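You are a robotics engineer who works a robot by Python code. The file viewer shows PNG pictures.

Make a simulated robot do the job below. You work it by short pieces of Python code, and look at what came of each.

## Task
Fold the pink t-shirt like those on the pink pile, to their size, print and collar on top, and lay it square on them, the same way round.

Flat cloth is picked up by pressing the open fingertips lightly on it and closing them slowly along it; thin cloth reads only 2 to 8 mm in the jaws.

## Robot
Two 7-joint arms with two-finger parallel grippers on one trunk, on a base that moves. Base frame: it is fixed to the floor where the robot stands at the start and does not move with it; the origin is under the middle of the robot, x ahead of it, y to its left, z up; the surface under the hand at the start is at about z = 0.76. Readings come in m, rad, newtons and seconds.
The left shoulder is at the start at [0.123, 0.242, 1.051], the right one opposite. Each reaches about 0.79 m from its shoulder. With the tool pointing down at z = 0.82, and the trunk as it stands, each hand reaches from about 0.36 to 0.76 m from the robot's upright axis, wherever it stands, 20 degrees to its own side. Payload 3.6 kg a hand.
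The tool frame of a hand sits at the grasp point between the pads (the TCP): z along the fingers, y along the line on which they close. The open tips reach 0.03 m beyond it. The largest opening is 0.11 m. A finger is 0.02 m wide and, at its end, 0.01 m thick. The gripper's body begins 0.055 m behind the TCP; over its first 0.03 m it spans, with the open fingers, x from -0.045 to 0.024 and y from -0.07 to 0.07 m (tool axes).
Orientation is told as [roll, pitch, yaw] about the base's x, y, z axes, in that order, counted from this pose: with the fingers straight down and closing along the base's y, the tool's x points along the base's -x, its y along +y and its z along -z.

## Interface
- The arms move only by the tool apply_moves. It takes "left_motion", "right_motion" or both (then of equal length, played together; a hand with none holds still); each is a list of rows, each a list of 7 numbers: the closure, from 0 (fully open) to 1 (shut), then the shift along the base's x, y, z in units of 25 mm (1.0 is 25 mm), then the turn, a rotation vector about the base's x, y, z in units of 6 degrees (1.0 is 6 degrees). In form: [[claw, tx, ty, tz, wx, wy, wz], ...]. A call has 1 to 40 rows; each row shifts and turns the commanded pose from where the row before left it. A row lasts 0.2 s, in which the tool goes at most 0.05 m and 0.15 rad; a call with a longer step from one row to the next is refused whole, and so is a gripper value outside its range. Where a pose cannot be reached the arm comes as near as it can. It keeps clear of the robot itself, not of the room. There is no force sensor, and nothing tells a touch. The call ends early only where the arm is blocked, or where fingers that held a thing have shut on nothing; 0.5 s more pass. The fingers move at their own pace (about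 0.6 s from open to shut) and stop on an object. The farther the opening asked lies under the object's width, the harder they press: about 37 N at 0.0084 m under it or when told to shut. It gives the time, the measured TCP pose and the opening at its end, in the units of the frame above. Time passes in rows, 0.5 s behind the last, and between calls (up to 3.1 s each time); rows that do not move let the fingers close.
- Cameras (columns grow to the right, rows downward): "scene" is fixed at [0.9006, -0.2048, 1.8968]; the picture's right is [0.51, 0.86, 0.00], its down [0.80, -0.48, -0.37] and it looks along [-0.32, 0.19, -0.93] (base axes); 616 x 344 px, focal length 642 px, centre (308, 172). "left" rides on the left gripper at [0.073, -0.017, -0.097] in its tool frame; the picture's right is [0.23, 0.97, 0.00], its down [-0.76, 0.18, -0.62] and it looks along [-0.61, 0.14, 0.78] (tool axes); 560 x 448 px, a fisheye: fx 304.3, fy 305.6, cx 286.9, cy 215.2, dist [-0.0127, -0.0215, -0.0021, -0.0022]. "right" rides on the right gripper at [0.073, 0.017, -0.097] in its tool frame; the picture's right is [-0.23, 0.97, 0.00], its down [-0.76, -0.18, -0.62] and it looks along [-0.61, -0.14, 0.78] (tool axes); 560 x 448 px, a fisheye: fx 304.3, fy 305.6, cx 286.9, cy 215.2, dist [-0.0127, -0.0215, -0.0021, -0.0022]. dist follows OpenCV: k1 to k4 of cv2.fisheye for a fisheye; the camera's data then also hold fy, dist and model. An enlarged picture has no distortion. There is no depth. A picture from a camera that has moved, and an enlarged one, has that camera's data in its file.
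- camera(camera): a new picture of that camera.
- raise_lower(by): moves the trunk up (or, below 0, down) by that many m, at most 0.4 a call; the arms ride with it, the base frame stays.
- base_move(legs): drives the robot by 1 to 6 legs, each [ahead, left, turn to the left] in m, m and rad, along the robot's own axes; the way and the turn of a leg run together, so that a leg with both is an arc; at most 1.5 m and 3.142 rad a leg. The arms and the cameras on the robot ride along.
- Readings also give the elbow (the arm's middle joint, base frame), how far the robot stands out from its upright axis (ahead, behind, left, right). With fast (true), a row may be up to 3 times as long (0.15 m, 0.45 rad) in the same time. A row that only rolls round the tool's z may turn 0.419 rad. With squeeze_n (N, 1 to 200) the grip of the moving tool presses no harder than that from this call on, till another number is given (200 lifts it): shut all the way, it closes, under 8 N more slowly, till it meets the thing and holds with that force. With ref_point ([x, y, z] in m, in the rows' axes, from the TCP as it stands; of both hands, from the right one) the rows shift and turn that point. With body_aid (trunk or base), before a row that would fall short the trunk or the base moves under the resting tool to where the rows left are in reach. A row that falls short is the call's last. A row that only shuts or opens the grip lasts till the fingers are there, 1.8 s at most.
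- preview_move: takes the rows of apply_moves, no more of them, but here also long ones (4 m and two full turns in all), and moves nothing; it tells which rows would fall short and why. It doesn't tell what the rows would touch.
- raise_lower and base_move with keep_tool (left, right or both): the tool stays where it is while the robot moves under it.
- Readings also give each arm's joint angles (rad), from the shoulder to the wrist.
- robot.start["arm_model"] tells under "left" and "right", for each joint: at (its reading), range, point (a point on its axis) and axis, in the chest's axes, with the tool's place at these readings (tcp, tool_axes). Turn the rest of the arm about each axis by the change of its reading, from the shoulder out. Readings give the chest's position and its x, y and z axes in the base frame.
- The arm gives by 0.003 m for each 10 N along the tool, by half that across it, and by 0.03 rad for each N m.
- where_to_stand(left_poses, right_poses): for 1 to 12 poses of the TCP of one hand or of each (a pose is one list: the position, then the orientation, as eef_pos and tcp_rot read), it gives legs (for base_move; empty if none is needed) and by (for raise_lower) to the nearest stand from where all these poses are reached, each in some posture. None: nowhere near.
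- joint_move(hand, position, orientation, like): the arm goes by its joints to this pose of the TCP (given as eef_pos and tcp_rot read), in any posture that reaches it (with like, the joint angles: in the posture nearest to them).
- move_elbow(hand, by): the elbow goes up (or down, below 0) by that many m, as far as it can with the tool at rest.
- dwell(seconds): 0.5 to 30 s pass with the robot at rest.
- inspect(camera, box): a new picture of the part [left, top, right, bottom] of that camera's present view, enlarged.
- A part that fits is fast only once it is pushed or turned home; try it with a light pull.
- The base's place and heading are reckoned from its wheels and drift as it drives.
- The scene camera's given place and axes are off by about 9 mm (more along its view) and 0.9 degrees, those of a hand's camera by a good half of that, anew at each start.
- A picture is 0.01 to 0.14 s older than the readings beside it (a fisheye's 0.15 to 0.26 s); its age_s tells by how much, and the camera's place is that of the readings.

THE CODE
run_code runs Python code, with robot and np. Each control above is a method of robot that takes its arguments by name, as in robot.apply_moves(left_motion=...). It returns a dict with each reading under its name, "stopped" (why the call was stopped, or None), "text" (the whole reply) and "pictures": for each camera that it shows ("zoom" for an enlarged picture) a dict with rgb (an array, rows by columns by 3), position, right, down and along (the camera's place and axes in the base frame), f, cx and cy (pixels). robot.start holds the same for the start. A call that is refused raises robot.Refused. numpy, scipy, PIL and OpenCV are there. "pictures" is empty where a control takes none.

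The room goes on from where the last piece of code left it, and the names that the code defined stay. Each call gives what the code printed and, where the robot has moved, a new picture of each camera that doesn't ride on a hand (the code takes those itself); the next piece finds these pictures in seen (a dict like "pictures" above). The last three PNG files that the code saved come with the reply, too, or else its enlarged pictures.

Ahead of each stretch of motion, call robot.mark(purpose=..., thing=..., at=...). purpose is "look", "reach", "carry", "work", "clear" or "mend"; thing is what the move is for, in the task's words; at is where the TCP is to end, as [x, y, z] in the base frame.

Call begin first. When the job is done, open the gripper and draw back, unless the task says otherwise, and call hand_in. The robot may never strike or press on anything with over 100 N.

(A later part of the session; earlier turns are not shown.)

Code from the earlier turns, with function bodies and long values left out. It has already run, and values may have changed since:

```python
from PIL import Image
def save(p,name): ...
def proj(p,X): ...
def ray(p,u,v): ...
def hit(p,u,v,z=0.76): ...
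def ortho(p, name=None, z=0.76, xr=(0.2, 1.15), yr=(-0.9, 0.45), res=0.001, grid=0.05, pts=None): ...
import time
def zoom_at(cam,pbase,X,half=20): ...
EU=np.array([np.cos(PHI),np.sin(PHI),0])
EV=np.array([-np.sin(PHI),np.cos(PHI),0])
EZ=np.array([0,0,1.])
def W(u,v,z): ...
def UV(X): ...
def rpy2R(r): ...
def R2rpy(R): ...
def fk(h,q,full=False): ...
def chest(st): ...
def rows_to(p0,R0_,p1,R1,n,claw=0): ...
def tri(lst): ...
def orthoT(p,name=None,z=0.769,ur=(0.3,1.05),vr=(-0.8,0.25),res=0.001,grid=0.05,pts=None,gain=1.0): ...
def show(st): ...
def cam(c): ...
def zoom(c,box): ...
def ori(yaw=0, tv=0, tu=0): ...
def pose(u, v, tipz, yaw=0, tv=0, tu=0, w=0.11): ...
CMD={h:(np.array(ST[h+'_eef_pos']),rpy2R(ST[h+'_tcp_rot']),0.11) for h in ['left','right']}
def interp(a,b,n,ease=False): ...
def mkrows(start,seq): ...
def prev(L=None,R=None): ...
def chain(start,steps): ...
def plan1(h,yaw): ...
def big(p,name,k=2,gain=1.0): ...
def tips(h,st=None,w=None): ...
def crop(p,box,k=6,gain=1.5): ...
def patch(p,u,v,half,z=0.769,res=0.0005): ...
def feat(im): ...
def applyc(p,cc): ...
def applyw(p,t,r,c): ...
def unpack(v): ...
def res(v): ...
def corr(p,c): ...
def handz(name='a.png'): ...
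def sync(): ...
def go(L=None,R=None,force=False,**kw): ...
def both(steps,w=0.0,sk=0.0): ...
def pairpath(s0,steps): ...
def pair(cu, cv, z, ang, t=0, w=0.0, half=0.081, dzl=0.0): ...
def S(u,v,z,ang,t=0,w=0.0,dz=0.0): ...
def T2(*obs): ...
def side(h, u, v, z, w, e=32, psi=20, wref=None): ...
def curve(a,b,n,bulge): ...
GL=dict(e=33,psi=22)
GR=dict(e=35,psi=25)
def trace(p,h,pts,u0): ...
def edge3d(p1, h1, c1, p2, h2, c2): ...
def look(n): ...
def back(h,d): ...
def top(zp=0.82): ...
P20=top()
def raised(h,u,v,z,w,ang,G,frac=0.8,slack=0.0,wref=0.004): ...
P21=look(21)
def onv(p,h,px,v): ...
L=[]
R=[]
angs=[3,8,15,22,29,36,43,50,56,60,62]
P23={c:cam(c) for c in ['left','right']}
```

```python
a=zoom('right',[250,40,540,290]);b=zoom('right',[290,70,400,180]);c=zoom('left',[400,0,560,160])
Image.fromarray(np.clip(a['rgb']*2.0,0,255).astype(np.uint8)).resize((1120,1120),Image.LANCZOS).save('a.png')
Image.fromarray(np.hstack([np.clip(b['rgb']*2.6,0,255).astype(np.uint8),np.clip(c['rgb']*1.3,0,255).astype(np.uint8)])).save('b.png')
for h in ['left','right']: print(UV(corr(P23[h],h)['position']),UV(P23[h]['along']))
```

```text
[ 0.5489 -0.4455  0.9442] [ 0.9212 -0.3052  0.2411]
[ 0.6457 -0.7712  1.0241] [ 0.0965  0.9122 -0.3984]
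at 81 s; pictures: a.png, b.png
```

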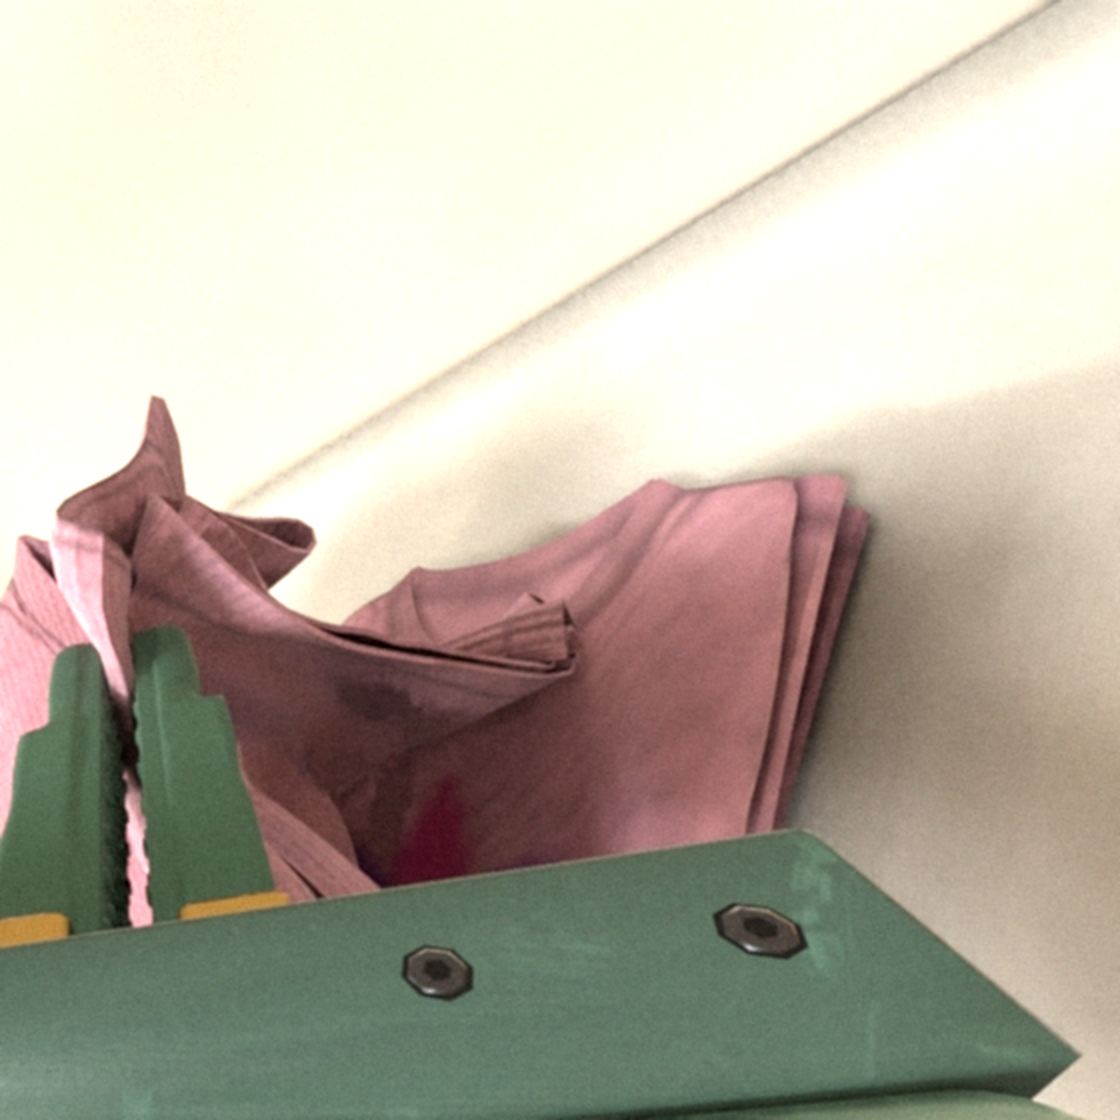

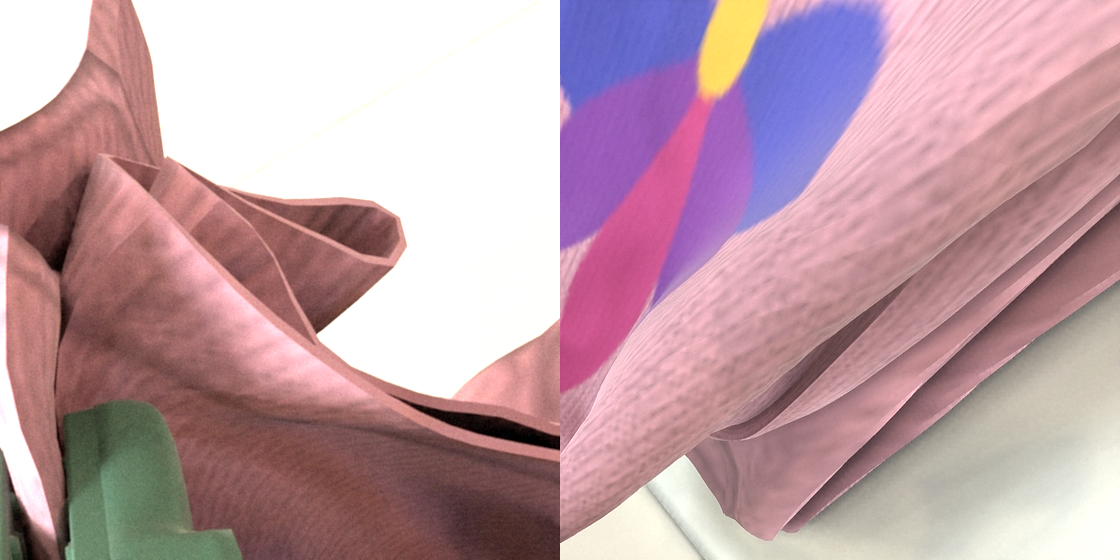

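```python
q=corr(P23['right'],'right');o=UV(q['position']);d=UV(ray(q,930/2,310/2))
for t in (0.24,0.27,0.30,0.33): X=o+d*t;print(X,np.linalg.norm(X-np.array([0.607,-0.48,0.81])),np.linalg.norm(X-np.array([0.70,-0.645,0.995])))
print('hem L corner',T2((P23['right'],'right',930,310),(P23['left'],'left',925,130)))
L=[];R=[]
for a in [59,54,48,42,36,31]:
    sl=0.008*min(1,a/30)-0.004*(62-a)/31
    L.append(raised('left',0.788,-0.503,0.823,0,a,GL,slack=sl));R.append(raised('right',0.791,-0.644,0.817,0,a,GR,slack=sl))
go(L,R)
P24={c:cam(c) for c in ['left','right']}
big(P24['left'],'a.png');big(P24['right'],'b.png',gain=1.5)
```

```text
[ 0.7499 -0.6426  0.8504] 0.22022872964865586 0.15301035658012857
[ 0.7629 -0.6266  0.8287] 0.21480850793708825 0.1788053406930215
[ 0.776  -0.6105  0.8069] 0.21350546581647964 0.2057435725163081
[ 0.789  -0.5944  0.7852] 0.21639399233047618 0.23342958795974342
hem L corner (array([ 0.8029, -0.5801,  0.7751]), array([0.0076, 0.0076]))
left tip [ 0.7515 -0.5033  0.9148] err [-0.0012  0.0007  0.0007] rerr [-0.2 -0.   0. ] w 0.0037 q [1.229, 0.599, -0.771, 1.646, 1.623, -0.925, 1.049]
right tip [ 0.7573 -0.643   0.9111] err [-0.001  -0.0001  0.0005] rerr [ 0.1 -0.2  0.2] w 0.0044 q [1.71, 0.775, -1.506, 1.655, -1.641, 0.403, 0.88]
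chest [ 0.1708 -0.5694  1.0504] t 82.4
at 83 s; pictures: scene, a.png, b.png
```

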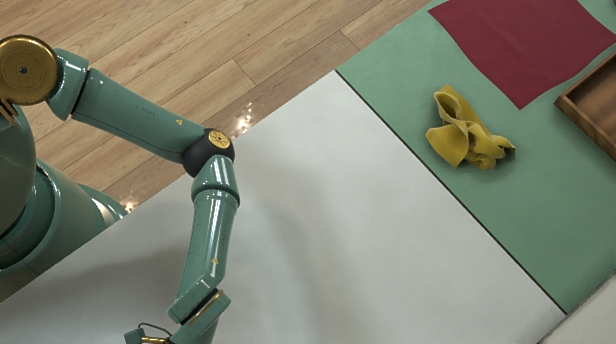

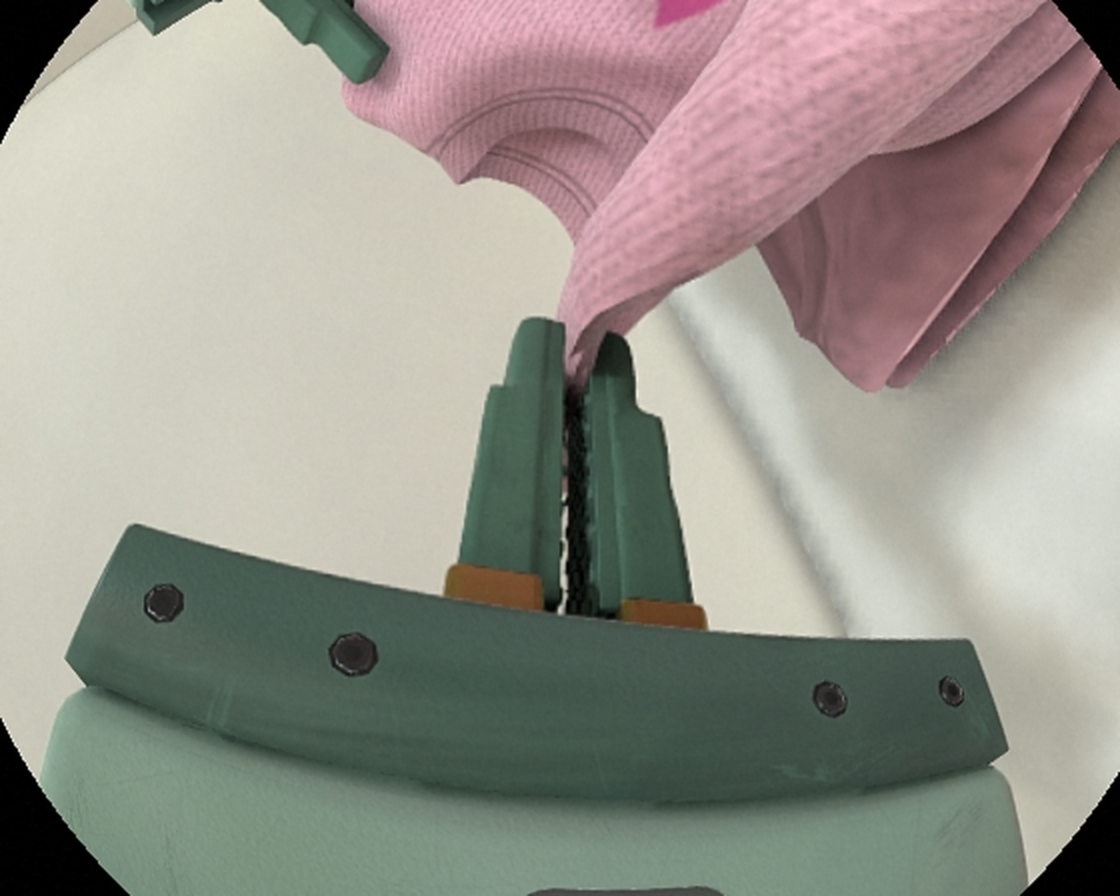

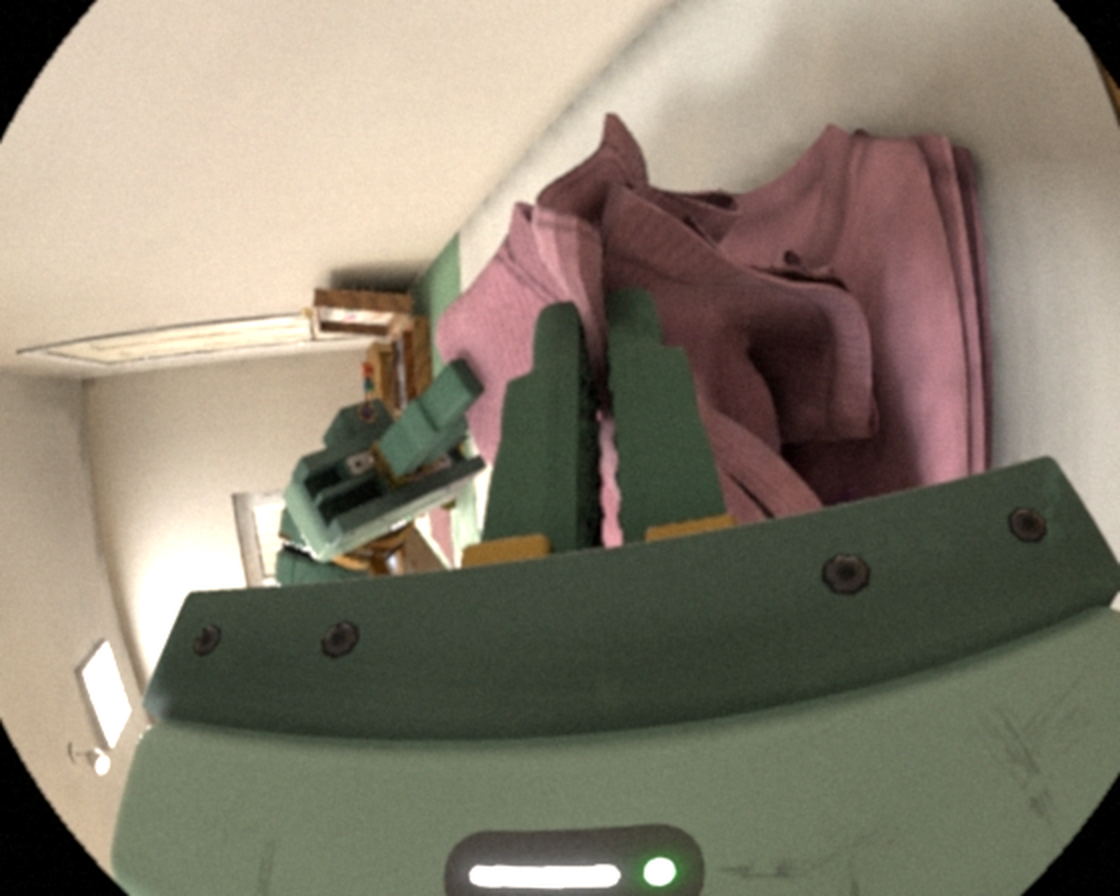

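```python
a=zoom('right',[290,50,500,270])
Image.fromarray(np.clip(a['rgb']*2.3,0,255).astype(np.uint8)).resize((900,900),Image.LANCZOS).save('a.png')
q=corr(P24['right'],'right')
for px in [(875,432),(845,287),(785,440),(790,255)]: print(px,UV(hit(q,px[0]/2,px[1]/2,0.797)))
import scipy.sparse as sp, shutil
print(shutil.which('gcc'),shutil.which('cc'))
try:
    import numba;print('numba')
except Exception as e: print(e)
try:
    import matplotlib;print('mpl')
except Exception as e: print(e)
NX,NY=11,24;DX=0.02
idx=np.arange(NX*NY).reshape(NY,NX)   # row 0 = hem, row 11 = fold, row 23 = shoulders; col 0 = left
def build(c,edge):
    E=[];Kk=[]
    for j in range(NY):
        for i in range(NX):
            if i<NX-1:E.append((idx[j,i],idx[j,i+1]));Kk.append(1)
            if j<NY-1:E.append((idx[j,i],idx[j+1,i]));Kk.append(1)
            if i<NX-1 and j<NY-1:
                E.append((idx[j,i],idx[j+1,i+1]));Kk.append(.03);E.append((idx[j,i+1],idx[j+1,i]));Kk.append(.03)
    E=np.array(E);rows=[]
    def add(ns,cs,w):
        r=np.zeros(NX*NY);r[ns]=np.array(cs)*np.sqrt(w);rows.append(r)
    for j in range(NY):
        for i in range(NX):
            if 0<i<NX-1:add(idx[j,i-1:i+2],[1,-2,1],1)
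            if 0<j<NY-1:add(idx[j-1:j+2,i],[1,-2,1],(0.05 if 10<=j<=12 else (edge if i in(0,NX-1) else 1)))
            if i<NX-1 and j<NY-1:add(idx[j:j+2,i:i+2].ravel(),[1,-1,-1,1],2)
    A=np.array(rows);KB=sp.csr_matrix(A.T@A*9.81*c**3/DX**4)
    Inc=sp.csr_matrix((np.r_[np.ones(len(E)),-np.ones(len(E))],(np.r_[np.arange(len(E)),np.arange(len(E))],np.r_[E[:,1],E[:,0]])))
    X0=np.array([[j*DX,i*DX,0] for j in range(NY) for i in range(NX)])
    return Inc,Inc.T.tocsr(),np.linalg.norm(Inc@X0,axis=1),np.array(Kk)*4e5,KB
def init():
    X=np.zeros((NY,NX,3))
    for j in range(NY):
        X[j,:,1]=np.arange(NX)*DX;X[j,:,0]=abs(j-11)*DX;X[j,:,2]=0 if j<11 else(0.005 if j==11 else 0.01)
    return X.reshape(-1,3)
ZF=init()[:,2].copy();ZF[idx[11]]=0
def sim(X,V,paths,T,c=0.025,edge=4,mu=0.5,damp=2.0,dt=5e-4,hem=True):
    # X: (n,B,3); paths(t)-> F(B,3),G(B,3)
    Inc,IncT,L0,Ks,KB=build(c,edge);X=X.copy();V=V.copy();n,B,_=X.shape
    for s_ in range(int(T/dt)):
        Fp,Gp=paths(s_*dt)
        d=(Inc@X.reshape(n,-1)).reshape(-1,B,3);l=np.sqrt((d*d).sum(-1));u=d/l[...,None]
        dv=((Inc@V.reshape(n,-1)).reshape(-1,B,3)*u).sum(-1)
        f=u*(Ks[:,None]*(l-L0[:,None]+2e-4*dv))[...,None]
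        A=-(IncT@f.reshape(len(L0),-1)).reshape(n,B,3)-(KB@(X+0.002*V).reshape(n,-1)).reshape(n,B,3)-damp*V
        A[...,2]-=9.81;V+=dt*A
        jn=np.maximum(0,(ZF[:,None]-X[...,2])/dt-V[...,2]);V[...,2]+=jn
        vt=np.hypot(V[...,0],V[...,1])+1e-12;V[...,:2]*=np.maximum(0,1-mu*jn/vt)[...,None]
        V[idx[20,0]]=(Fp-X[idx[20,0]])/dt*0.2;V[idx[20,NX-1]]=(Gp-X[idx[20,NX-1]])/dt*0.2
        if hem: V[idx[2,NX-1]]=(Gp-[0,0,0.003]-X[idx[2,NX-1]])/dt*0.2
        X+=dt*V
    return X,V
def pathf(keys):
    # keys: list over batch of [(t,F,G),...]
    def f(t):
        Fs=[];Gs=[]
        for k in keys:
            ts=k[0];Fs.append([np.interp(t,ts,k[1][:,a]) for a in range(3)]);Gs.append([np.interp(t,ts,k[2][:,a]) for a in range(3)])
        return np.array(Fs),np.array(Gs)
    ts=np.arange(0,max(k[0][-1] for k in keys)+2,0.005);tab=[f(t) for t in ts]
    def g(t):
        i=int(t/0.005);w=t/0.005-i;return tab[i][0]*(1-w)+tab[i+1][0]*w,tab[i][1]*(1-w)+tab[i+1][1]*w
    return g
def K(lst): return (np.array([l[0] for l in lst]),np.array([l[1] for l in lst],float),np.array([l[2] for l in lst],float))
def arc(a,y,r=0.177): return [r*np.cos(np.radians(a)),y,0.012+r*np.sin(np.radians(a))]
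up=K([(0,[.18,0,.01],[.18,.2,.01])]+[(0.3+a/62*1.7,arc(a,0.005+0.02*a/62),arc(a,0.19-0.014*a/62)) for a in range(0,63,2)])
dn=K([(1.2*(62-a)/31,arc(a,0.025),arc(a,0.176)) for a in range(62,30,-1)])
t0=time.time();SIMS={}
for c,edge,mu in [(0.02,4,0.5),(0.028,4,0.5),(0.035,3,0.7)]:
    X=init()[:,None,:];X,V=sim(X,0*X,pathf([up]),2.6,c,edge,mu);a1=X[idx[0,0],0].copy()
    X,V=sim(X,V,pathf([dn]),1.7,c,edge,mu);SIMS[c,edge,mu]=X.copy()
    print(c,edge,mu,'raised',a1,'lowered',X[idx[0,0],0],'A',X[idx[11,0],0],time.time()-t0)
```

```text
(875, 432) [ 0.7234 -0.6299  0.797 ]
(845, 287) [ 0.777  -0.6189  0.797 ]
(785, 440) [ 0.7175 -0.58    0.797 ]
(790, 255) [ 0.7942 -0.5901  0.797 ]
None None
No module named 'numba'
No module named 'matplotlib'
0.02 4 0.5 raised [0.1713 0.1348 0.    ] lowered [0.1751 0.1324 0.    ] A [0.0159 0.0054 0.    ] 1.1353909969329834
0.028 4 0.5 raised [0.183  0.1241 0.    ] lowered [0.2305 0.042  0.    ] A [0.0136 0.0018 0.    ] 2.264958620071411
0.035 3 0.7 raised [0.1886 0.1201 0.    ] lowered [0.229  0.0509 0.    ] A [0.0141 0.0013 0.    ] 3.442150831222534
at 83 s; pictures: a.png
```

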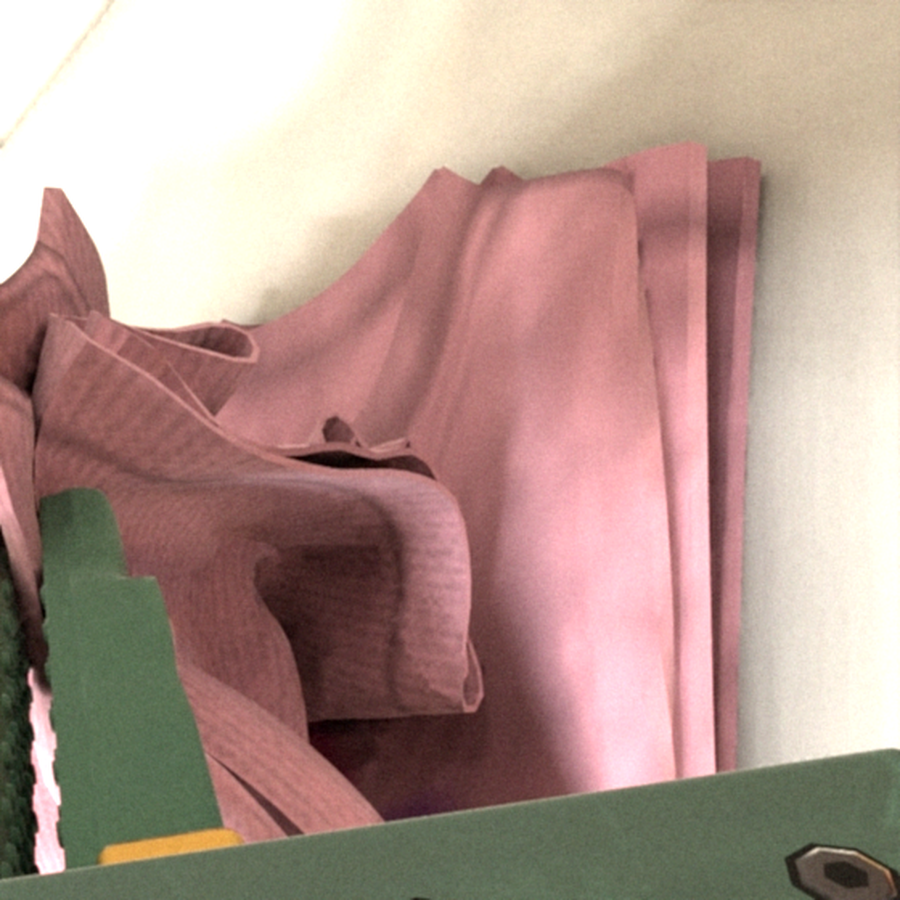

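```python
SIMS={}
for c,edge,mu in [(0.014,4,0.5),(0.014,8,0.8),(0.017,3,0.5),(0.017,6,0.8),(0.02,2,0.8),(0.02,4,1.0),(0.023,2,0.6)]:
    X=init()[:,None,:];X,V=sim(X,0*X,pathf([up]),2.6,c,edge,mu);a1=X[idx[0,0],0].copy()
    X,V=sim(X,V,pathf([dn]),1.7,c,edge,mu);SIMS[c,edge,mu]=X.copy()
    print(c,edge,mu,'raised',a1,'lowered',X[idx[0,0],0],X[idx[0,3],0],'A',X[idx[11,0],0])
def man(G2,sep,t12,t23,Gm,a1=66,Fd=(0.01,0.0)):
    G2=np.array(G2);F2=G2+[Fd[0],-sep,Fd[1]];Gm=np.array(Gm)
    return K([(0,arc(31,0.025),arc(31,0.176)),(0.6,arc(50,0.025),arc(50,0.176)),(1.1,arc(a1,0.01),arc(a1,0.16)),(1.1+t12,F2,G2),(1.1+t12+t23*0.5,[Gm[0],0.0,Gm[2]+0.01],Gm),(1.1+t12+t23,arc(15,0.02),arc(8,0.185))])
ms=[];names=[]
for G2 in [(0.07,0.17,0.17),(0.07,0.10,0.15),(0.06,0.07,0.135),(0.09,0.05,0.15),(0.04,0.04,0.12)]:
    for t12,t23 in [(1.2,1.8),(0.4,1.0)]:
        ms.append(man(G2,0.10 if G2[1]<0.15 else 0.15,t12,t23,(0.135,0.5*(G2[1]+0.17)-0.01,0.115)));names.append((G2,t12))
for key in list(SIMS)[:6]:
    X=np.repeat(SIMS[key],len(ms),1);X,V=sim(X,0*X,pathf(ms),4.6,*key)
    print(key)
    for b,nm in enumerate(names): print('  ',nm,'CL',X[idx[0,0],b].round(3),'n',X[idx[0,2],b].round(3),'A',X[idx[11,0],b,:2].round(3),'B',X[idx[11,-1],b,:2].round(3))
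```

```text
0.014 4 0.5 raised [0.1668 0.1391 0.    ] lowered [0.169  0.1385 0.    ] [0.1339 0.1544 0.0198] A [0.0222 0.008  0.    ]
0.014 8 0.8 raised [0.167  0.1348 0.    ] lowered [0.1675 0.1348 0.    ] [0.1323 0.1531 0.0199] A [0.0138 0.0043 0.    ]
0.017 3 0.5 raised [0.1682 0.1373 0.    ] lowered [0.1701 0.1359 0.    ] [0.1336 0.1536 0.0198] A [0.0186 0.0051 0.    ]
0.017 6 0.8 raised [0.1697 0.1313 0.    ] lowered [0.1698 0.1312 0.    ] [ 0.1194  0.1639 -0.    ] A [0.0125 0.0016 0.    ]
0.02 2 0.8 raised [0.172  0.1277 0.    ] lowered [0.1724 0.1275 0.    ] [0.1232 0.1619 0.    ] A [ 0.0113  0.0009 -0.    ]
0.02 4 1.0 raised [0.1728 0.125  0.    ] lowered [0.173  0.1249 0.    ] [0.1246 0.1604 0.    ] A [0.0098 0.0003 0.    ]
0.023 2 0.6 raised [0.1747 0.1266 0.    ] lowered [0.1765 0.1256 0.    ] [0.1288 0.1621 0.    ] A [0.0117 0.0029 0.    ]
(0.014, 4, 0.5)
   ((0.07, 0.17, 0.17), 1.2) CL [0.156 0.138 0.   ] n [0.119 0.152 0.   ] A [0.023 0.007] B [0.021 0.206]
   ((0.07, 0.17, 0.17), 0.4) CL [0.158 0.138 0.   ] n [0.12  0.152 0.   ] A [0.023 0.007] B [0.023 0.207]
   ((0.07, 0.1, 0.15), 1.2) CL [0.164 0.127 0.   ] n [0.126 0.14  0.   ] A [0.024 0.001] B [0.023 0.201]
   ((0.07, 0.1, 0.15), 0.4) CL [0.166 0.128 0.   ] n [0.127 0.14  0.   ] A [0.022 0.005] B [0.028 0.205]
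   ((0.06, 0.07, 0.135), 1.2) CL [0.192 0.11  0.   ] n [0.162 0.137 0.   ] A [ 0.022 -0.   ] B [0.022 0.2  ]
   ((0.06, 0.07, 0.135), 0.4) CL [0.196 0.106 0.   ] n [0.166 0.132 0.   ] A [ 0.021 -0.001] B [0.023 0.199]
   ((0.09, 0.05, 0.15), 1.2) CL [0.182 0.102 0.   ] n [0.143 0.113 0.   ] A [ 0.046 -0.037] B [0.016 0.12 ]
   ((0.09, 0.05, 0.15), 0.4) CL [0.189 0.093 0.   ] n [0.151 0.106 0.   ] A [ 0.044 -0.044] B [0.007 0.154]
   ((0.04, 0.04, 0.12), 1.2) CL [0.162 0.126 0.   ] n [0.122 0.131 0.   ] A [ 0.039 -0.019] B [0.011 0.179]
   ((0.04, 0.04, 0.12), 0.4) CL [0.176 0.123 0.   ] n [ 0.138  0.134 -0.   ] A [ 0.048 -0.029] B [0.002 0.166]
(0.014, 8, 0.8)
   ((0.07, 0.17, 0.17), 1.2) CL [0.161 0.138 0.   ] n [0.126 0.157 0.   ] A [0.013 0.004] B [0.017 0.204]
   ((0.07, 0.17, 0.17), 0.4) CL [0.16  0.138 0.   ] n [0.125 0.158 0.   ] A [0.013 0.005] B [0.018 0.205]
   ((0.07, 0.1, 0.15), 1.2) CL [0.16  0.136 0.   ] n [0.123 0.152 0.   ] A [0.013 0.004] B [0.025 0.204]
   ((0.07, 0.1, 0.15), 0.4) CL [0.164 0.133 0.   ] n [0.127 0.151 0.   ] A [0.014 0.004] B [0.025 0.204]
   ((0.06, 0.07, 0.135), 1.2) CL [0.168 0.131 0.   ] n [0.135 0.154 0.   ] A [0.012 0.003] B [0.022 0.123]
   ((0.06, 0.07, 0.135), 0.4) CL [0.157 0.137 0.   ] n [0.12  0.151 0.   ] A [0.015 0.002] B [0.027 0.161]
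   ((0.09, 0.05, 0.15), 1.2) CL [0.164 0.134 0.   ] n [0.128 0.152 0.   ] A [ 0.02  -0.005] B [0.091 0.167]
   ((0.09, 0.05, 0.15), 0.4) CL [0.164 0.132 0.   ] n [0.128 0.149 0.   ] A [ 0.025 -0.018] B [0.03 0.11]
   ((0.04, 0.04, 0.12), 1.2) CL [0.167 0.127 0.   ] n [ 0.133  0.148 -0.   ] A [ 0.012 -0.002] B [0.028 0.156]
   ((0.04, 0.04, 0.12), 0.4) CL [0.155 0.133 0.   ] n [0.126 0.141 0.021] A [ 0.015 -0.   ] B [0.02 0.2 ]
(0.017, 3, 0.5)
   ((0.07, 0.17, 0.17), 1.2) CL [0.162 0.137 0.   ] n [0.124 0.149 0.   ] A [0.02  0.004] B [0.017 0.204]
   ((0.07, 0.17, 0.17), 0.4) CL [0.159 0.137 0.   ] n [0.121 0.148 0.   ] A [0.02  0.004] B [0.018 0.204]
   ((0.07, 0.1, 0.15), 1.2) CL [0.166 0.125 0.   ] n [0.129 0.139 0.   ] A [0.019 0.002] B [0.017 0.202]
   ((0.07, 0.1, 0.15), 0.4) CL [0.174 0.119 0.   ] n [ 0.137  0.137 -0.   ] A [0.018 0.002] B [0.018 0.201]
   ((0.06, 0.07, 0.135), 1.2) CL [0.185 0.112 0.   ] n [0.152 0.136 0.   ] A [0.017 0.001] B [0.021 0.201]
   ((0.06, 0.07, 0.135), 0.4) CL [0.173 0.121 0.   ] n [0.138 0.141 0.   ] A [ 0.02  -0.002] B [0.02  0.198]
   ((0.09, 0.05, 0.15), 1.2) CL [0.191 0.081 0.   ] n [0.155 0.098 0.   ] A [ 0.031 -0.035] B [0.013 0.164]
   ((0.09, 0.05, 0.15), 0.4) CL [0.176 0.109 0.   ] n [0.14  0.125 0.   ] A [ 0.039 -0.035] B [0.005 0.163]
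   ((0.04, 0.04, 0.12), 1.2) CL [0.184 0.116 0.   ] n [0.147 0.131 0.   ] A [ 0.041 -0.029] B [0.006 0.169]
   ((0.04, 0.04, 0.12), 0.4) CL [0.181 0.123 0.   ] n [0.146 0.14  0.008] A [ 0.035 -0.022] B [0.004 0.176]
(0.017, 6, 0.8)
   ((0.07, 0.17, 0.17), 1.2) CL [0.163 0.135 0.   ] n [0.128 0.154 0.   ] A [0.012 0.002] B [0.012 0.203]
   ((0.07, 0.17, 0.17), 0.4) CL [0.164 0.134 0.   ] n [0.129 0.155 0.   ] A [0.012 0.002] B [0.012 0.202]
   ((0.07, 0.1, 0.15), 1.2) CL [0.165 0.133 0.   ] n [0.128 0.151 0.   ] A [0.013 0.002] B [0.026 0.202]
   ((0.07, 0.1, 0.15), 0.4) CL [0.162 0.137 0.   ] n [0.124 0.147 0.   ] A [0.013 0.002] B [0.016 0.202]
   ((0.06, 0.07, 0.135), 1.2) CL [0.168 0.126 0.   ] n [ 0.133  0.145 -0.   ] A [0.013 0.001] B [0.036 0.198]
   ((0.06, 0.07, 0.135), 0.4) CL [0.163 0.133 0.   ] n [0.123 0.141 0.   ] A [ 0.017 -0.   ] B [0.037 0.197]
   ((0.09, 0.05, 0.15), 1.2) CL [0.161 0.133 0.   ] n [0.123 0.146 0.   ] A [ 0.02  -0.008] B [0.097 0.158]
   ((0.09, 0.05, 0.15), 0.4) CL [0.166 0.132 0.   ] n [0.129 0.148 0.   ] A [ 0.023 -0.013] B [0.052 0.172]
   ((0.04, 0.04, 0.12), 1.2) CL [0.159 0.128 0.   ] n [ 0.121  0.141 -0.   ] A [ 0.015 -0.002] B [0.025 0.117]
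   ((0.04, 0.04, 0.12), 0.4) CL [0.169 0.125 0.   ] n [0.141 0.135 0.017] A [ 0.015 -0.003] B [0.018 0.116]
(0.02, 2, 0.8)
   ((0.07, 0.17, 0.17), 1.2) CL [0.165 0.131 0.   ] n [0.13  0.151 0.   ] A [0.011 0.001] B [0.014 0.202]
   ((0.07, 0.17, 0.17), 0.4) CL [0.166 0.13  0.   ] n [0.132 0.151 0.   ] A [0.011 0.001] B [0.012 0.202]
   ((0.07, 0.1, 0.15), 1.2) CL [0.168 0.124 0.   ] n [0.132 0.142 0.   ] A [0.012 0.001] B [0.027 0.2  ]
   ((0.07, 0.1, 0.15), 0.4) CL [0.169 0.124 0.   ] n [ 0.133  0.142 -0.   ] A [0.012 0.001] B [0.028 0.2  ]
   ((0.06, 0.07, 0.135), 1.2) CL [0.169 0.123 0.   ] n [0.134 0.141 0.   ] A [0.012 0.   ] B [0.036 0.198]
   ((0.06, 0.07, 0.135), 0.4) CL [0.168 0.125 0.   ] n [0.133 0.146 0.   ] A [ 0.013 -0.001] B [0.038 0.197]
   ((0.09, 0.05, 0.15), 1.2) CL [0.17  0.125 0.   ] n [ 0.133  0.142 -0.   ] A [ 0.015 -0.002] B [0.097 0.163]
   ((0.09, 0.05, 0.15), 0.4) CL [0.17  0.125 0.   ] n [0.135 0.143 0.   ] A [ 0.023 -0.018] B [0.063 0.173]
   ((0.04, 0.04, 0.12), 1.2) CL [0.16  0.124 0.   ] n [0.122 0.138 0.   ] A [ 0.013 -0.003] B [0.059 0.136]
   ((0.04, 0.04, 0.12), 0.4) CL [0.166 0.125 0.   ] n [0.129 0.14  0.   ] A [ 0.014 -0.006] B [0.018 0.113]
(0.02, 4, 1.0)
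   ((0.07, 0.17, 0.17), 1.2) CL [0.167 0.129 0.   ] n [0.133 0.15  0.   ] A [0.01 0.  ] B [0.011 0.201]
   ((0.07, 0.17, 0.17), 0.4) CL [0.167 0.128 0.   ] n [0.134 0.15  0.   ] A [0.009 0.   ] B [0.011 0.201]
   ((0.07, 0.1, 0.15), 1.2) CL [0.167 0.127 0.   ] n [ 0.131  0.145 -0.   ] A [0.01 0.  ] B [0.025 0.2  ]
   ((0.07, 0.1, 0.15), 0.4) CL [0.171 0.126 0.   ] n [0.137 0.147 0.   ] A [ 0.01  -0.001] B [0.016 0.199]
   ((0.06, 0.07, 0.135), 1.2) CL [0.166 0.127 0.   ] n [0.13  0.145 0.   ] A [ 0.01 -0.  ] B [0.036 0.197]
   ((0.06, 0.07, 0.135), 0.4) CL [0.171 0.124 0.   ] n [0.137 0.145 0.   ] A [ 0.011 -0.001] B [0.035 0.196]
   ((0.09, 0.05, 0.15), 1.2) CL [0.167 0.126 0.   ] n [0.131 0.145 0.   ] A [ 0.014 -0.007] B [0.081 0.164]
   ((0.09, 0.05, 0.15), 0.4) CL [0.167 0.125 0.   ] n [0.132 0.143 0.   ] A [ 0.015 -0.008] B [0.076 0.165]
   ((0.04, 0.04, 0.12), 1.2) CL [0.161 0.122 0.   ] n [0.124 0.137 0.   ] A [ 0.01  -0.002] B [0.006 0.198]
   ((0.04, 0.04, 0.12), 0.4) CL [0.161 0.129 0.   ] n [0.121 0.137 0.   ] A [ 0.014 -0.005] B [0.033 0.194]
at 83 s; pictures: none, as the robot has not moved
```

```python
rng=np.random.default_rng(0)
NR=7
G0=np.array(arc(31,0.176));F0=np.array(arc(31,0.025));GE=np.array(arc(6,0.185));FE_=np.array(arc(10,0.02))
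def decode(p):
    # 62 deg raise first, then NR free rows of 0.2 s, then down
    Gs=[np.array(arc(62,0.176))];Fs=[np.array(arc(62,0.025))]
    for k in range(NR):
        g=p[3*k:3*k+3].copy();g[2]=max(g[2],0.025);d=g-Gs[-1];n=np.linalg.norm(d)
        if n>0.12:g=Gs[-1]+d*0.12/n
        Gs.append(g);f=g+[p[-2],-0.14,p[-1]];f[2]=max(f[2],0.025);Fs.append(f)
    ts=[0,0.8]+[1.0+0.2*k for k in range(NR+1)]+[1.0+0.2*NR+0.6]
    Gs=np.array([G0,Gs[0]]+Gs+[GE]);Fs=np.array([F0,Fs[0]]+Fs+[FE_])
    tt=np.arange(0,3.6,0.01);out=[]
    for Q in(Fs,Gs):
        a=np.array([np.interp(tt,ts,Q[:,i]) for i in range(3)]).T
        for r in range(2):
            for i in range(1,len(a)):a[i]=a[i-1]+(a[i]-a[i-1])*0.14
        out.append(a)
    return tt,out[0],out[1]
def pathq(ks):
    Fa=np.stack([k[1] for k in ks],1);Ga=np.stack([k[2] for k in ks],1)
    def g(t):
        i=min(int(t/0.01),len(Fa)-2);w=t/0.01-i;return Fa[i]*(1-w)+Fa[i+1]*w,Ga[i]*(1-w)+Ga[i+1]*w
    return g
X0=init();sel=idx[:12].ravel()
def evalp(ps,keysets):
    ks=[decode(p) for p in ps];cs=[];info=[]
    for key in keysets:
        X=np.repeat(SIMS[key],len(ps),1);X,V=sim(X,0*X,pathq(ks),3.5,*key)
        e=np.linalg.norm(X[sel]-X0[sel][:,None]-[0.008,0,0],axis=-1);cs.append(np.sqrt((e**2).mean(0)));info.append(X[[idx[0,0],idx[11,0],idx[11,-1]]])
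    return np.nan_to_num(np.array(cs),nan=1),info
mu_=np.r_[np.linspace(arc(62,0.176),arc(20,0.16),NR).ravel(),0,0.01];sg=np.r_[np.full(3*NR,0.06),0.02,0.02]
t0=time.time();best=(9,None)
KS=[(0.017,3,0.5),(0.017,6,0.8)]
for it in range(9):
    nz=rng.normal(size=(32,NR,3));nz=(nz+np.roll(nz,1,1))/1.41
    ps=mu_+sg*np.c_[nz.reshape(32,-1),rng.normal(size=(32,2))]
    if best[1] is not None: ps[0]=best[1]
    cs,info=evalp(ps,KS);c=cs.mean(0);o=np.argsort(c)[:7];mu_=ps[o].mean(0);sg=0.6*sg+0.45*ps[o].std(0);best=(c[o[0]],ps[o[0]])
    print(it,cs[:,o[0]].round(3),np.median(c).round(3),info[0][:,o[0],:2].round(3).tolist(),round(time.time()-t0))
    if time.time()-t0>200:break
print(best[1][:-2].reshape(-1,3))
```

```text
0 [0.044 0.049] 0.085 [[0.195, 0.116], [0.044, 0.001], [0.07, 0.199]] 102
1 [0.034 0.053] 0.06 [[0.23, 0.052], [0.06, -0.002], [0.09, 0.196]] 160
2 [0.034 0.053] 0.06 [[0.23, 0.052], [0.06, -0.002], [0.09, 0.196]] 211
[[ 0.0518  0.1671  0.1256]
 [ 0.0362  0.1489  0.134 ]
 [-0.0426  0.19    0.0823]
 [ 0.1288  0.1653  0.0469]
 [ 0.2385  0.1286  0.0726]
 [ 0.2041  0.1101  0.0882]
 [ 0.1531  0.1056  0.0488]]
at 83 s; pictures: none, as the robot has not moved
```

```python
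L=[];R=[]
for a in [25,18,12,7,4,3]:
    sl=0.004
    L.append(raised('left',0.788,-0.503,0.823,0,a,GL,slack=sl));R.append(raised('right',0.791,-0.644,0.817,0,a,GR,slack=sl))
def opened(ps,w):
    p,Rm,_=ps;n=Rm[:,1]*np.sign(Rm[2,1]);return (p+(w-0.004)/2*n,Rm,w)
L+=interp(L[-1],opened(L[-1],0.04),3);R+=interp(R[-1],opened(R[-1],0.04),3)
bk=lambda ps,d:(ps[0]-d*ps[1][:,2],ps[1],ps[2])
L+=interp(L[-1],bk(L[-1],0.06),4);R+=interp(R[-1],bk(R[-1],0.06),4)
L+=interp(L[-1],pose(0.68,-0.45,0.92,-65,18,-8,w=0.055),13);R+=interp(R[-1],pose(0.68,-0.70,0.92,-245,18,8,w=0.055),13)
go(L,R)
P25=top()
```

```text
left tip [ 0.6789 -0.4496  0.9215] err [-0.0011  0.0004  0.0015] rerr [0.1 0.1 0.2] w 0.0558 q [1.759, 0.543, -1.15, 1.705, 1.995, -2.073, 0.672]
right tip [ 0.6785 -0.7008  0.9205] err [-0.0016 -0.0008  0.0004] rerr [-0.1 -0.1  0.1] w 0.0549 q [2.288, 0.599, -1.876, 1.717, -1.864, 1.415, 1.848]
chest [ 0.1704 -0.5693  1.0511] t 88.6
at 89 s; pictures: scene, a.png, b.png, c.png
```

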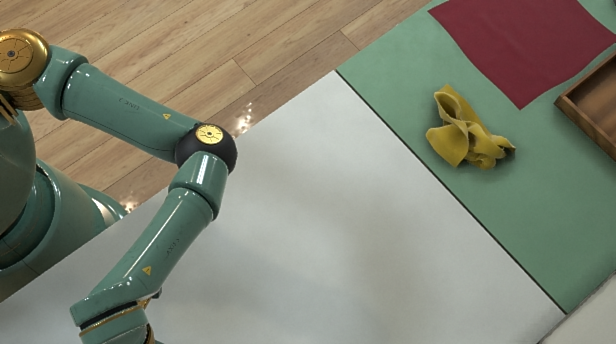

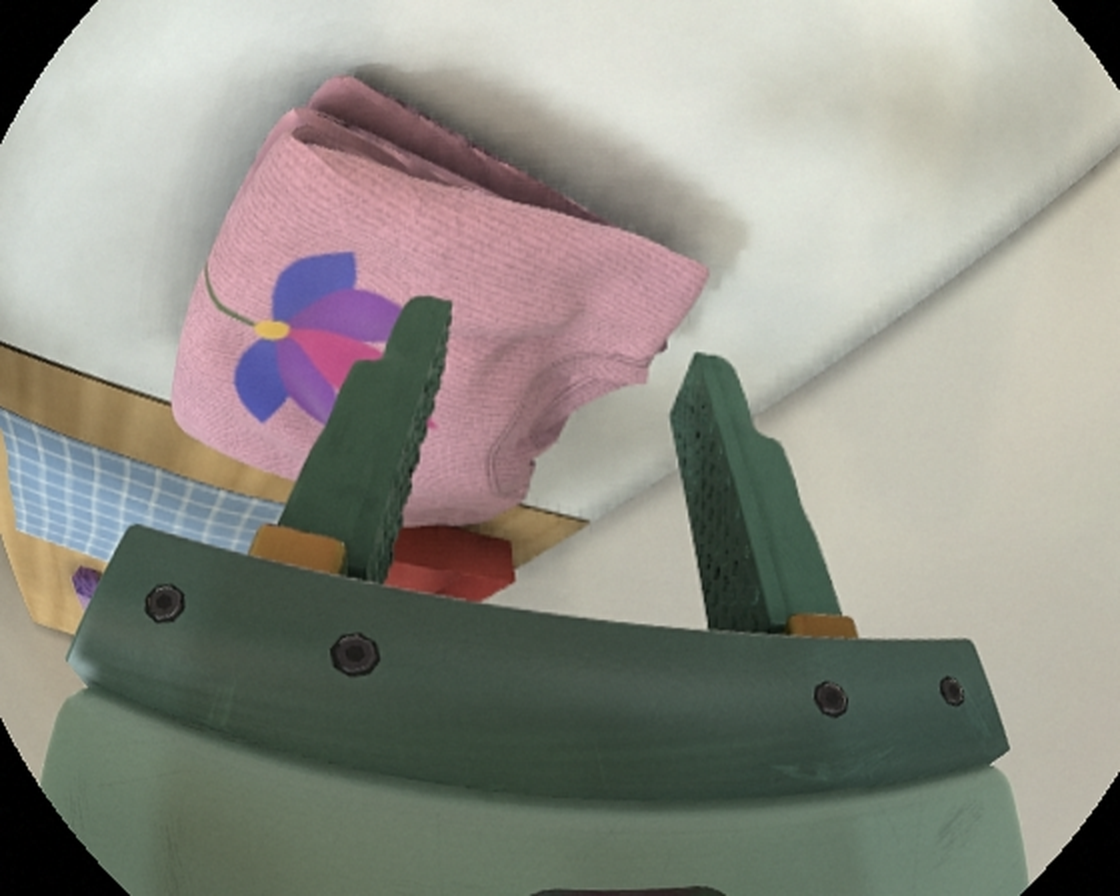

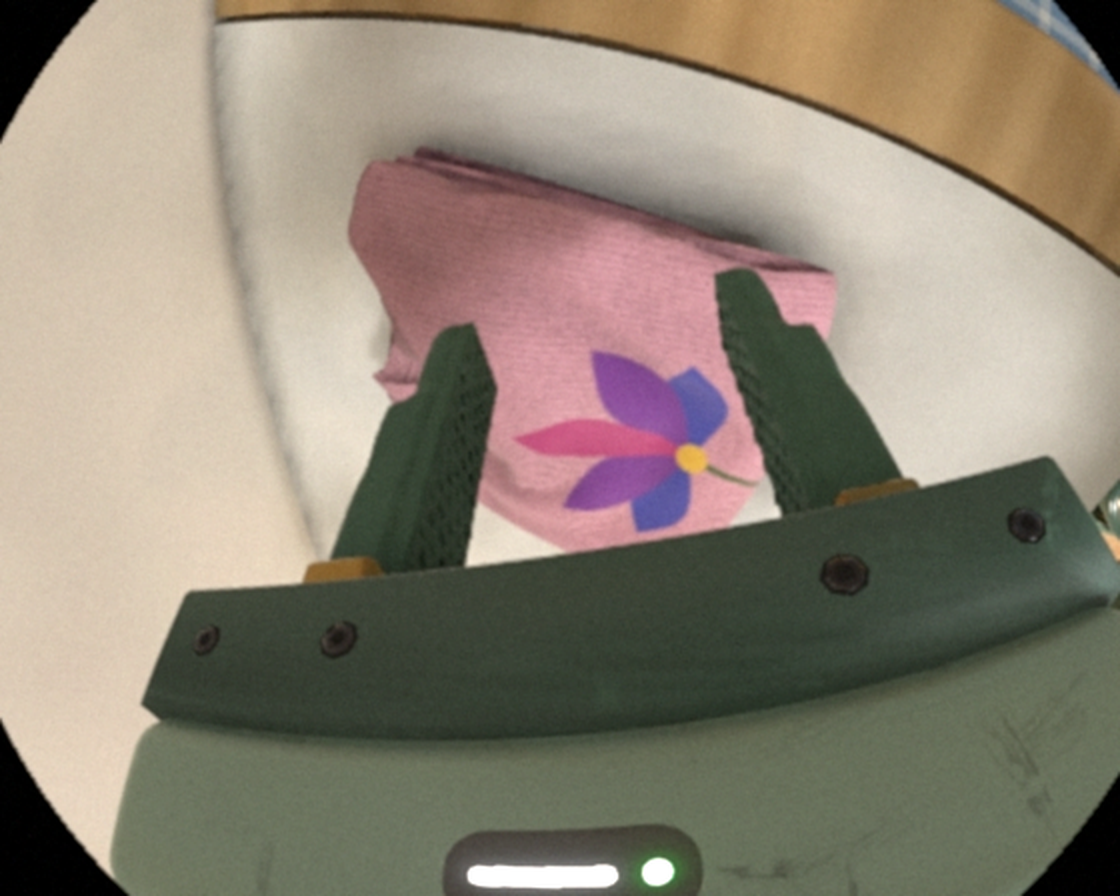

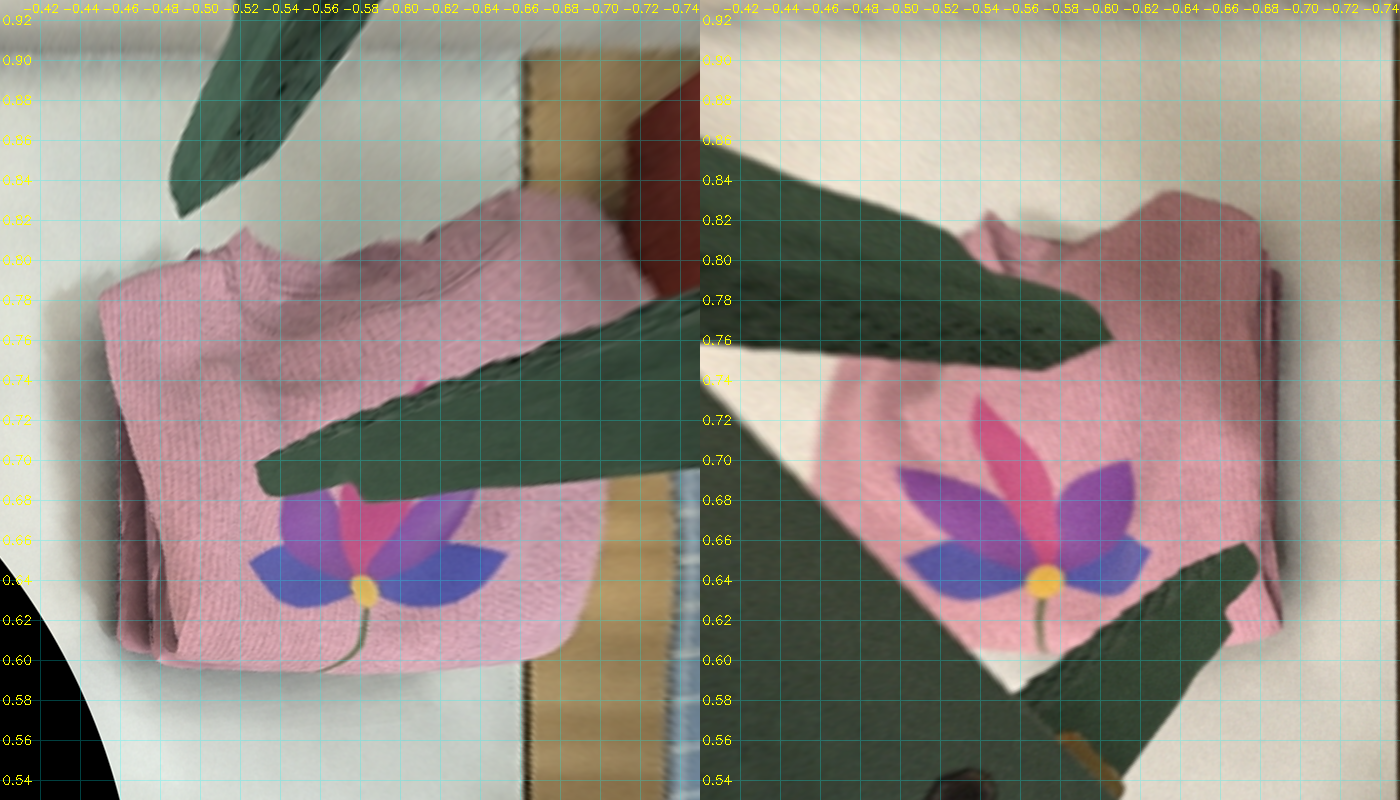

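```python
print('petal',T2((P25['left'],'left',437,427),(P25['right'],'right',514,439)))
print('yellow',T2((P25['left'],'left',272,329),(P25['right'],'right',690,458)))
def sideR(u,v,z,w,e=40,psi=28,wref=None): return side('right',u,v,z,w,e=e,psi=psi,wref=wref)
for dv in [0.16,0.22]:
  for e,psi in [(40,28),(45,35)]:
    L=chain(CMD['left'],[(sideR(0.785,-0.712+dv,0.815,0.04,e,psi),20),(sideR(0.79,-0.665+dv,0.825,0.0,e,psi),2),(pose(0.70,-0.52+dv,0.97,-150,10,10,w=0),8),(pose(0.65,-0.55+dv,1.2,-90,20,0,w=0),8)])
    R=chain(CMD['right'],[(pose(0.60,-1.02+dv,0.95,-220,10,20,w=0.04),12),(pose(0.60,-1.02+dv,0.95,-220,10,20,w=0.04),12),(sideR(0.80,-0.68+dv,0.80,0.04,40,25),6),(pose(0.65,-0.96+dv,1.2,-270,20,0,w=0),8)])
    print(dv,e,psi,end=' ');prev(L,R)
# the Z-lay with the right hand turned the other way round
def zl(steps,yr):
    return (chain(CMD['left'],[(pose(u,-0.57+0.21,z,-90,tv,w=0),n) for u,z,tv,n in steps]),chain(CMD['right'],[(pose(u,-0.57-0.21,z,yr,tv,w=0),n) for u,z,tv,n in steps]))
prev(*zl([(0.745,1.16,20,8),(0.58,1.03,15,6),(0.455,0.955,10,5),(0.512,0.922,-5,4),(0.59,0.84,-18,5),(0.66,0.778,-30,5)],-270))
```

```text
petal (array([ 0.72  , -0.5738,  0.8506]), array([0.0009, 0.0009]))
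yellow (array([ 0.6372, -0.577 ,  0.8244]), array([0.0029, 0.0029]))
0.16 40 28 left hand would fall short: row 13, 14, 15, 16, 17, 18, 19, 20, 21, 22 (row 13: the arm is stretched; short by 0.009 m and 0.105 rad; another posture of the arm reaches the last pose; with body_aid the robot looks for a place from which the rows are in reach)
0.16 45 35 left hand would fall short: row 16, 17, 18, 19, 20, 21 (row 16: joint 2 at its end (1 is at the shoulder); short by 0.01 m and 0.14 rad; another posture of the arm reaches the last pose; with body_aid the robot looks for a place from which the rows are in reach)
0.22 40 28 left hand would fall short: row 17, 18, 19, 20 (row 17: the arm is stretched; short by 0.01 m and 0.14 rad; another posture of the arm reaches the last pose; with body_aid the robot looks for a place from which the rows are in reach)
0.22 45 35 every row is in reach
every row is in reach
at 89 s; pictures: scene
```

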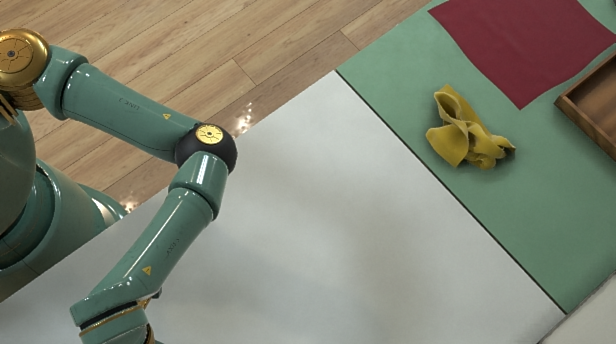

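```python
def side2(u,v,z,w,e=42,psi=22,wref=None):
    e=np.radians(e);psi=np.radians(psi)
    d0=np.cos(e)*EV-np.sin(e)*EZ;n=np.sin(e)*EV+np.cos(e)*EZ
    d=np.cos(psi)*d0+np.sin(psi)*EU;x=np.cos(psi)*EU-np.sin(psi)*d0
    Rm=np.array([x,np.cross(d,x),d]).T
    return (W(u,v,z)+(w if wref is None else wref)/2*n-0.03*d,Rm,w)
dv=0.26
L=chain(CMD['left'],[(side2(0.785,-0.712+dv,0.815,0.04),20),(side2(0.79,-0.665+dv,0.825,0.0),2)])
R=chain(CMD['right'],[(pose(0.60,-1.08+dv,0.95,-225,12,15,w=0.04),10),(pose(0.60,-1.08+dv,0.95,-225,12,15,w=0.04),12)])
r=prev(L,R)
assert 'every row' in r['text']
robot.mark(purpose='mend',thing='pink t-shirt: take it by its right side fold to refold it',at=list(side2(0.785,-0.712,0.815,0.04)[0]))
ST=robot.base_move(legs=[[-0.001,-0.26,0.0]]);show(ST);sync()
P26={c:cam(c) for c in ['left','right']}
big(P26['left'],'a.png');big(P26['right'],'b.png',gain=1.3)
```

```text
every row is in reach
left uvz [ 0.6686 -0.6954  0.9498] rot [ 13.  -14.7 -57.2] w 0.0558 q [1.759, 0.543, -1.15, 1.703, 1.995, -2.073, 0.672]
right uvz [ 0.6698 -0.9544  0.9488] rot [-19.7   0.3 121.8] w 0.0549 q [2.288, 0.599, -1.874, 1.717, -1.862, 1.414, 1.848]
base uv [ 0.067  -0.8223] 7.677634454753032 chest [0.2776, -0.7925, 1.051] stopped None t 90.5
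at 91 s; pictures: scene, a.png, b.png
```

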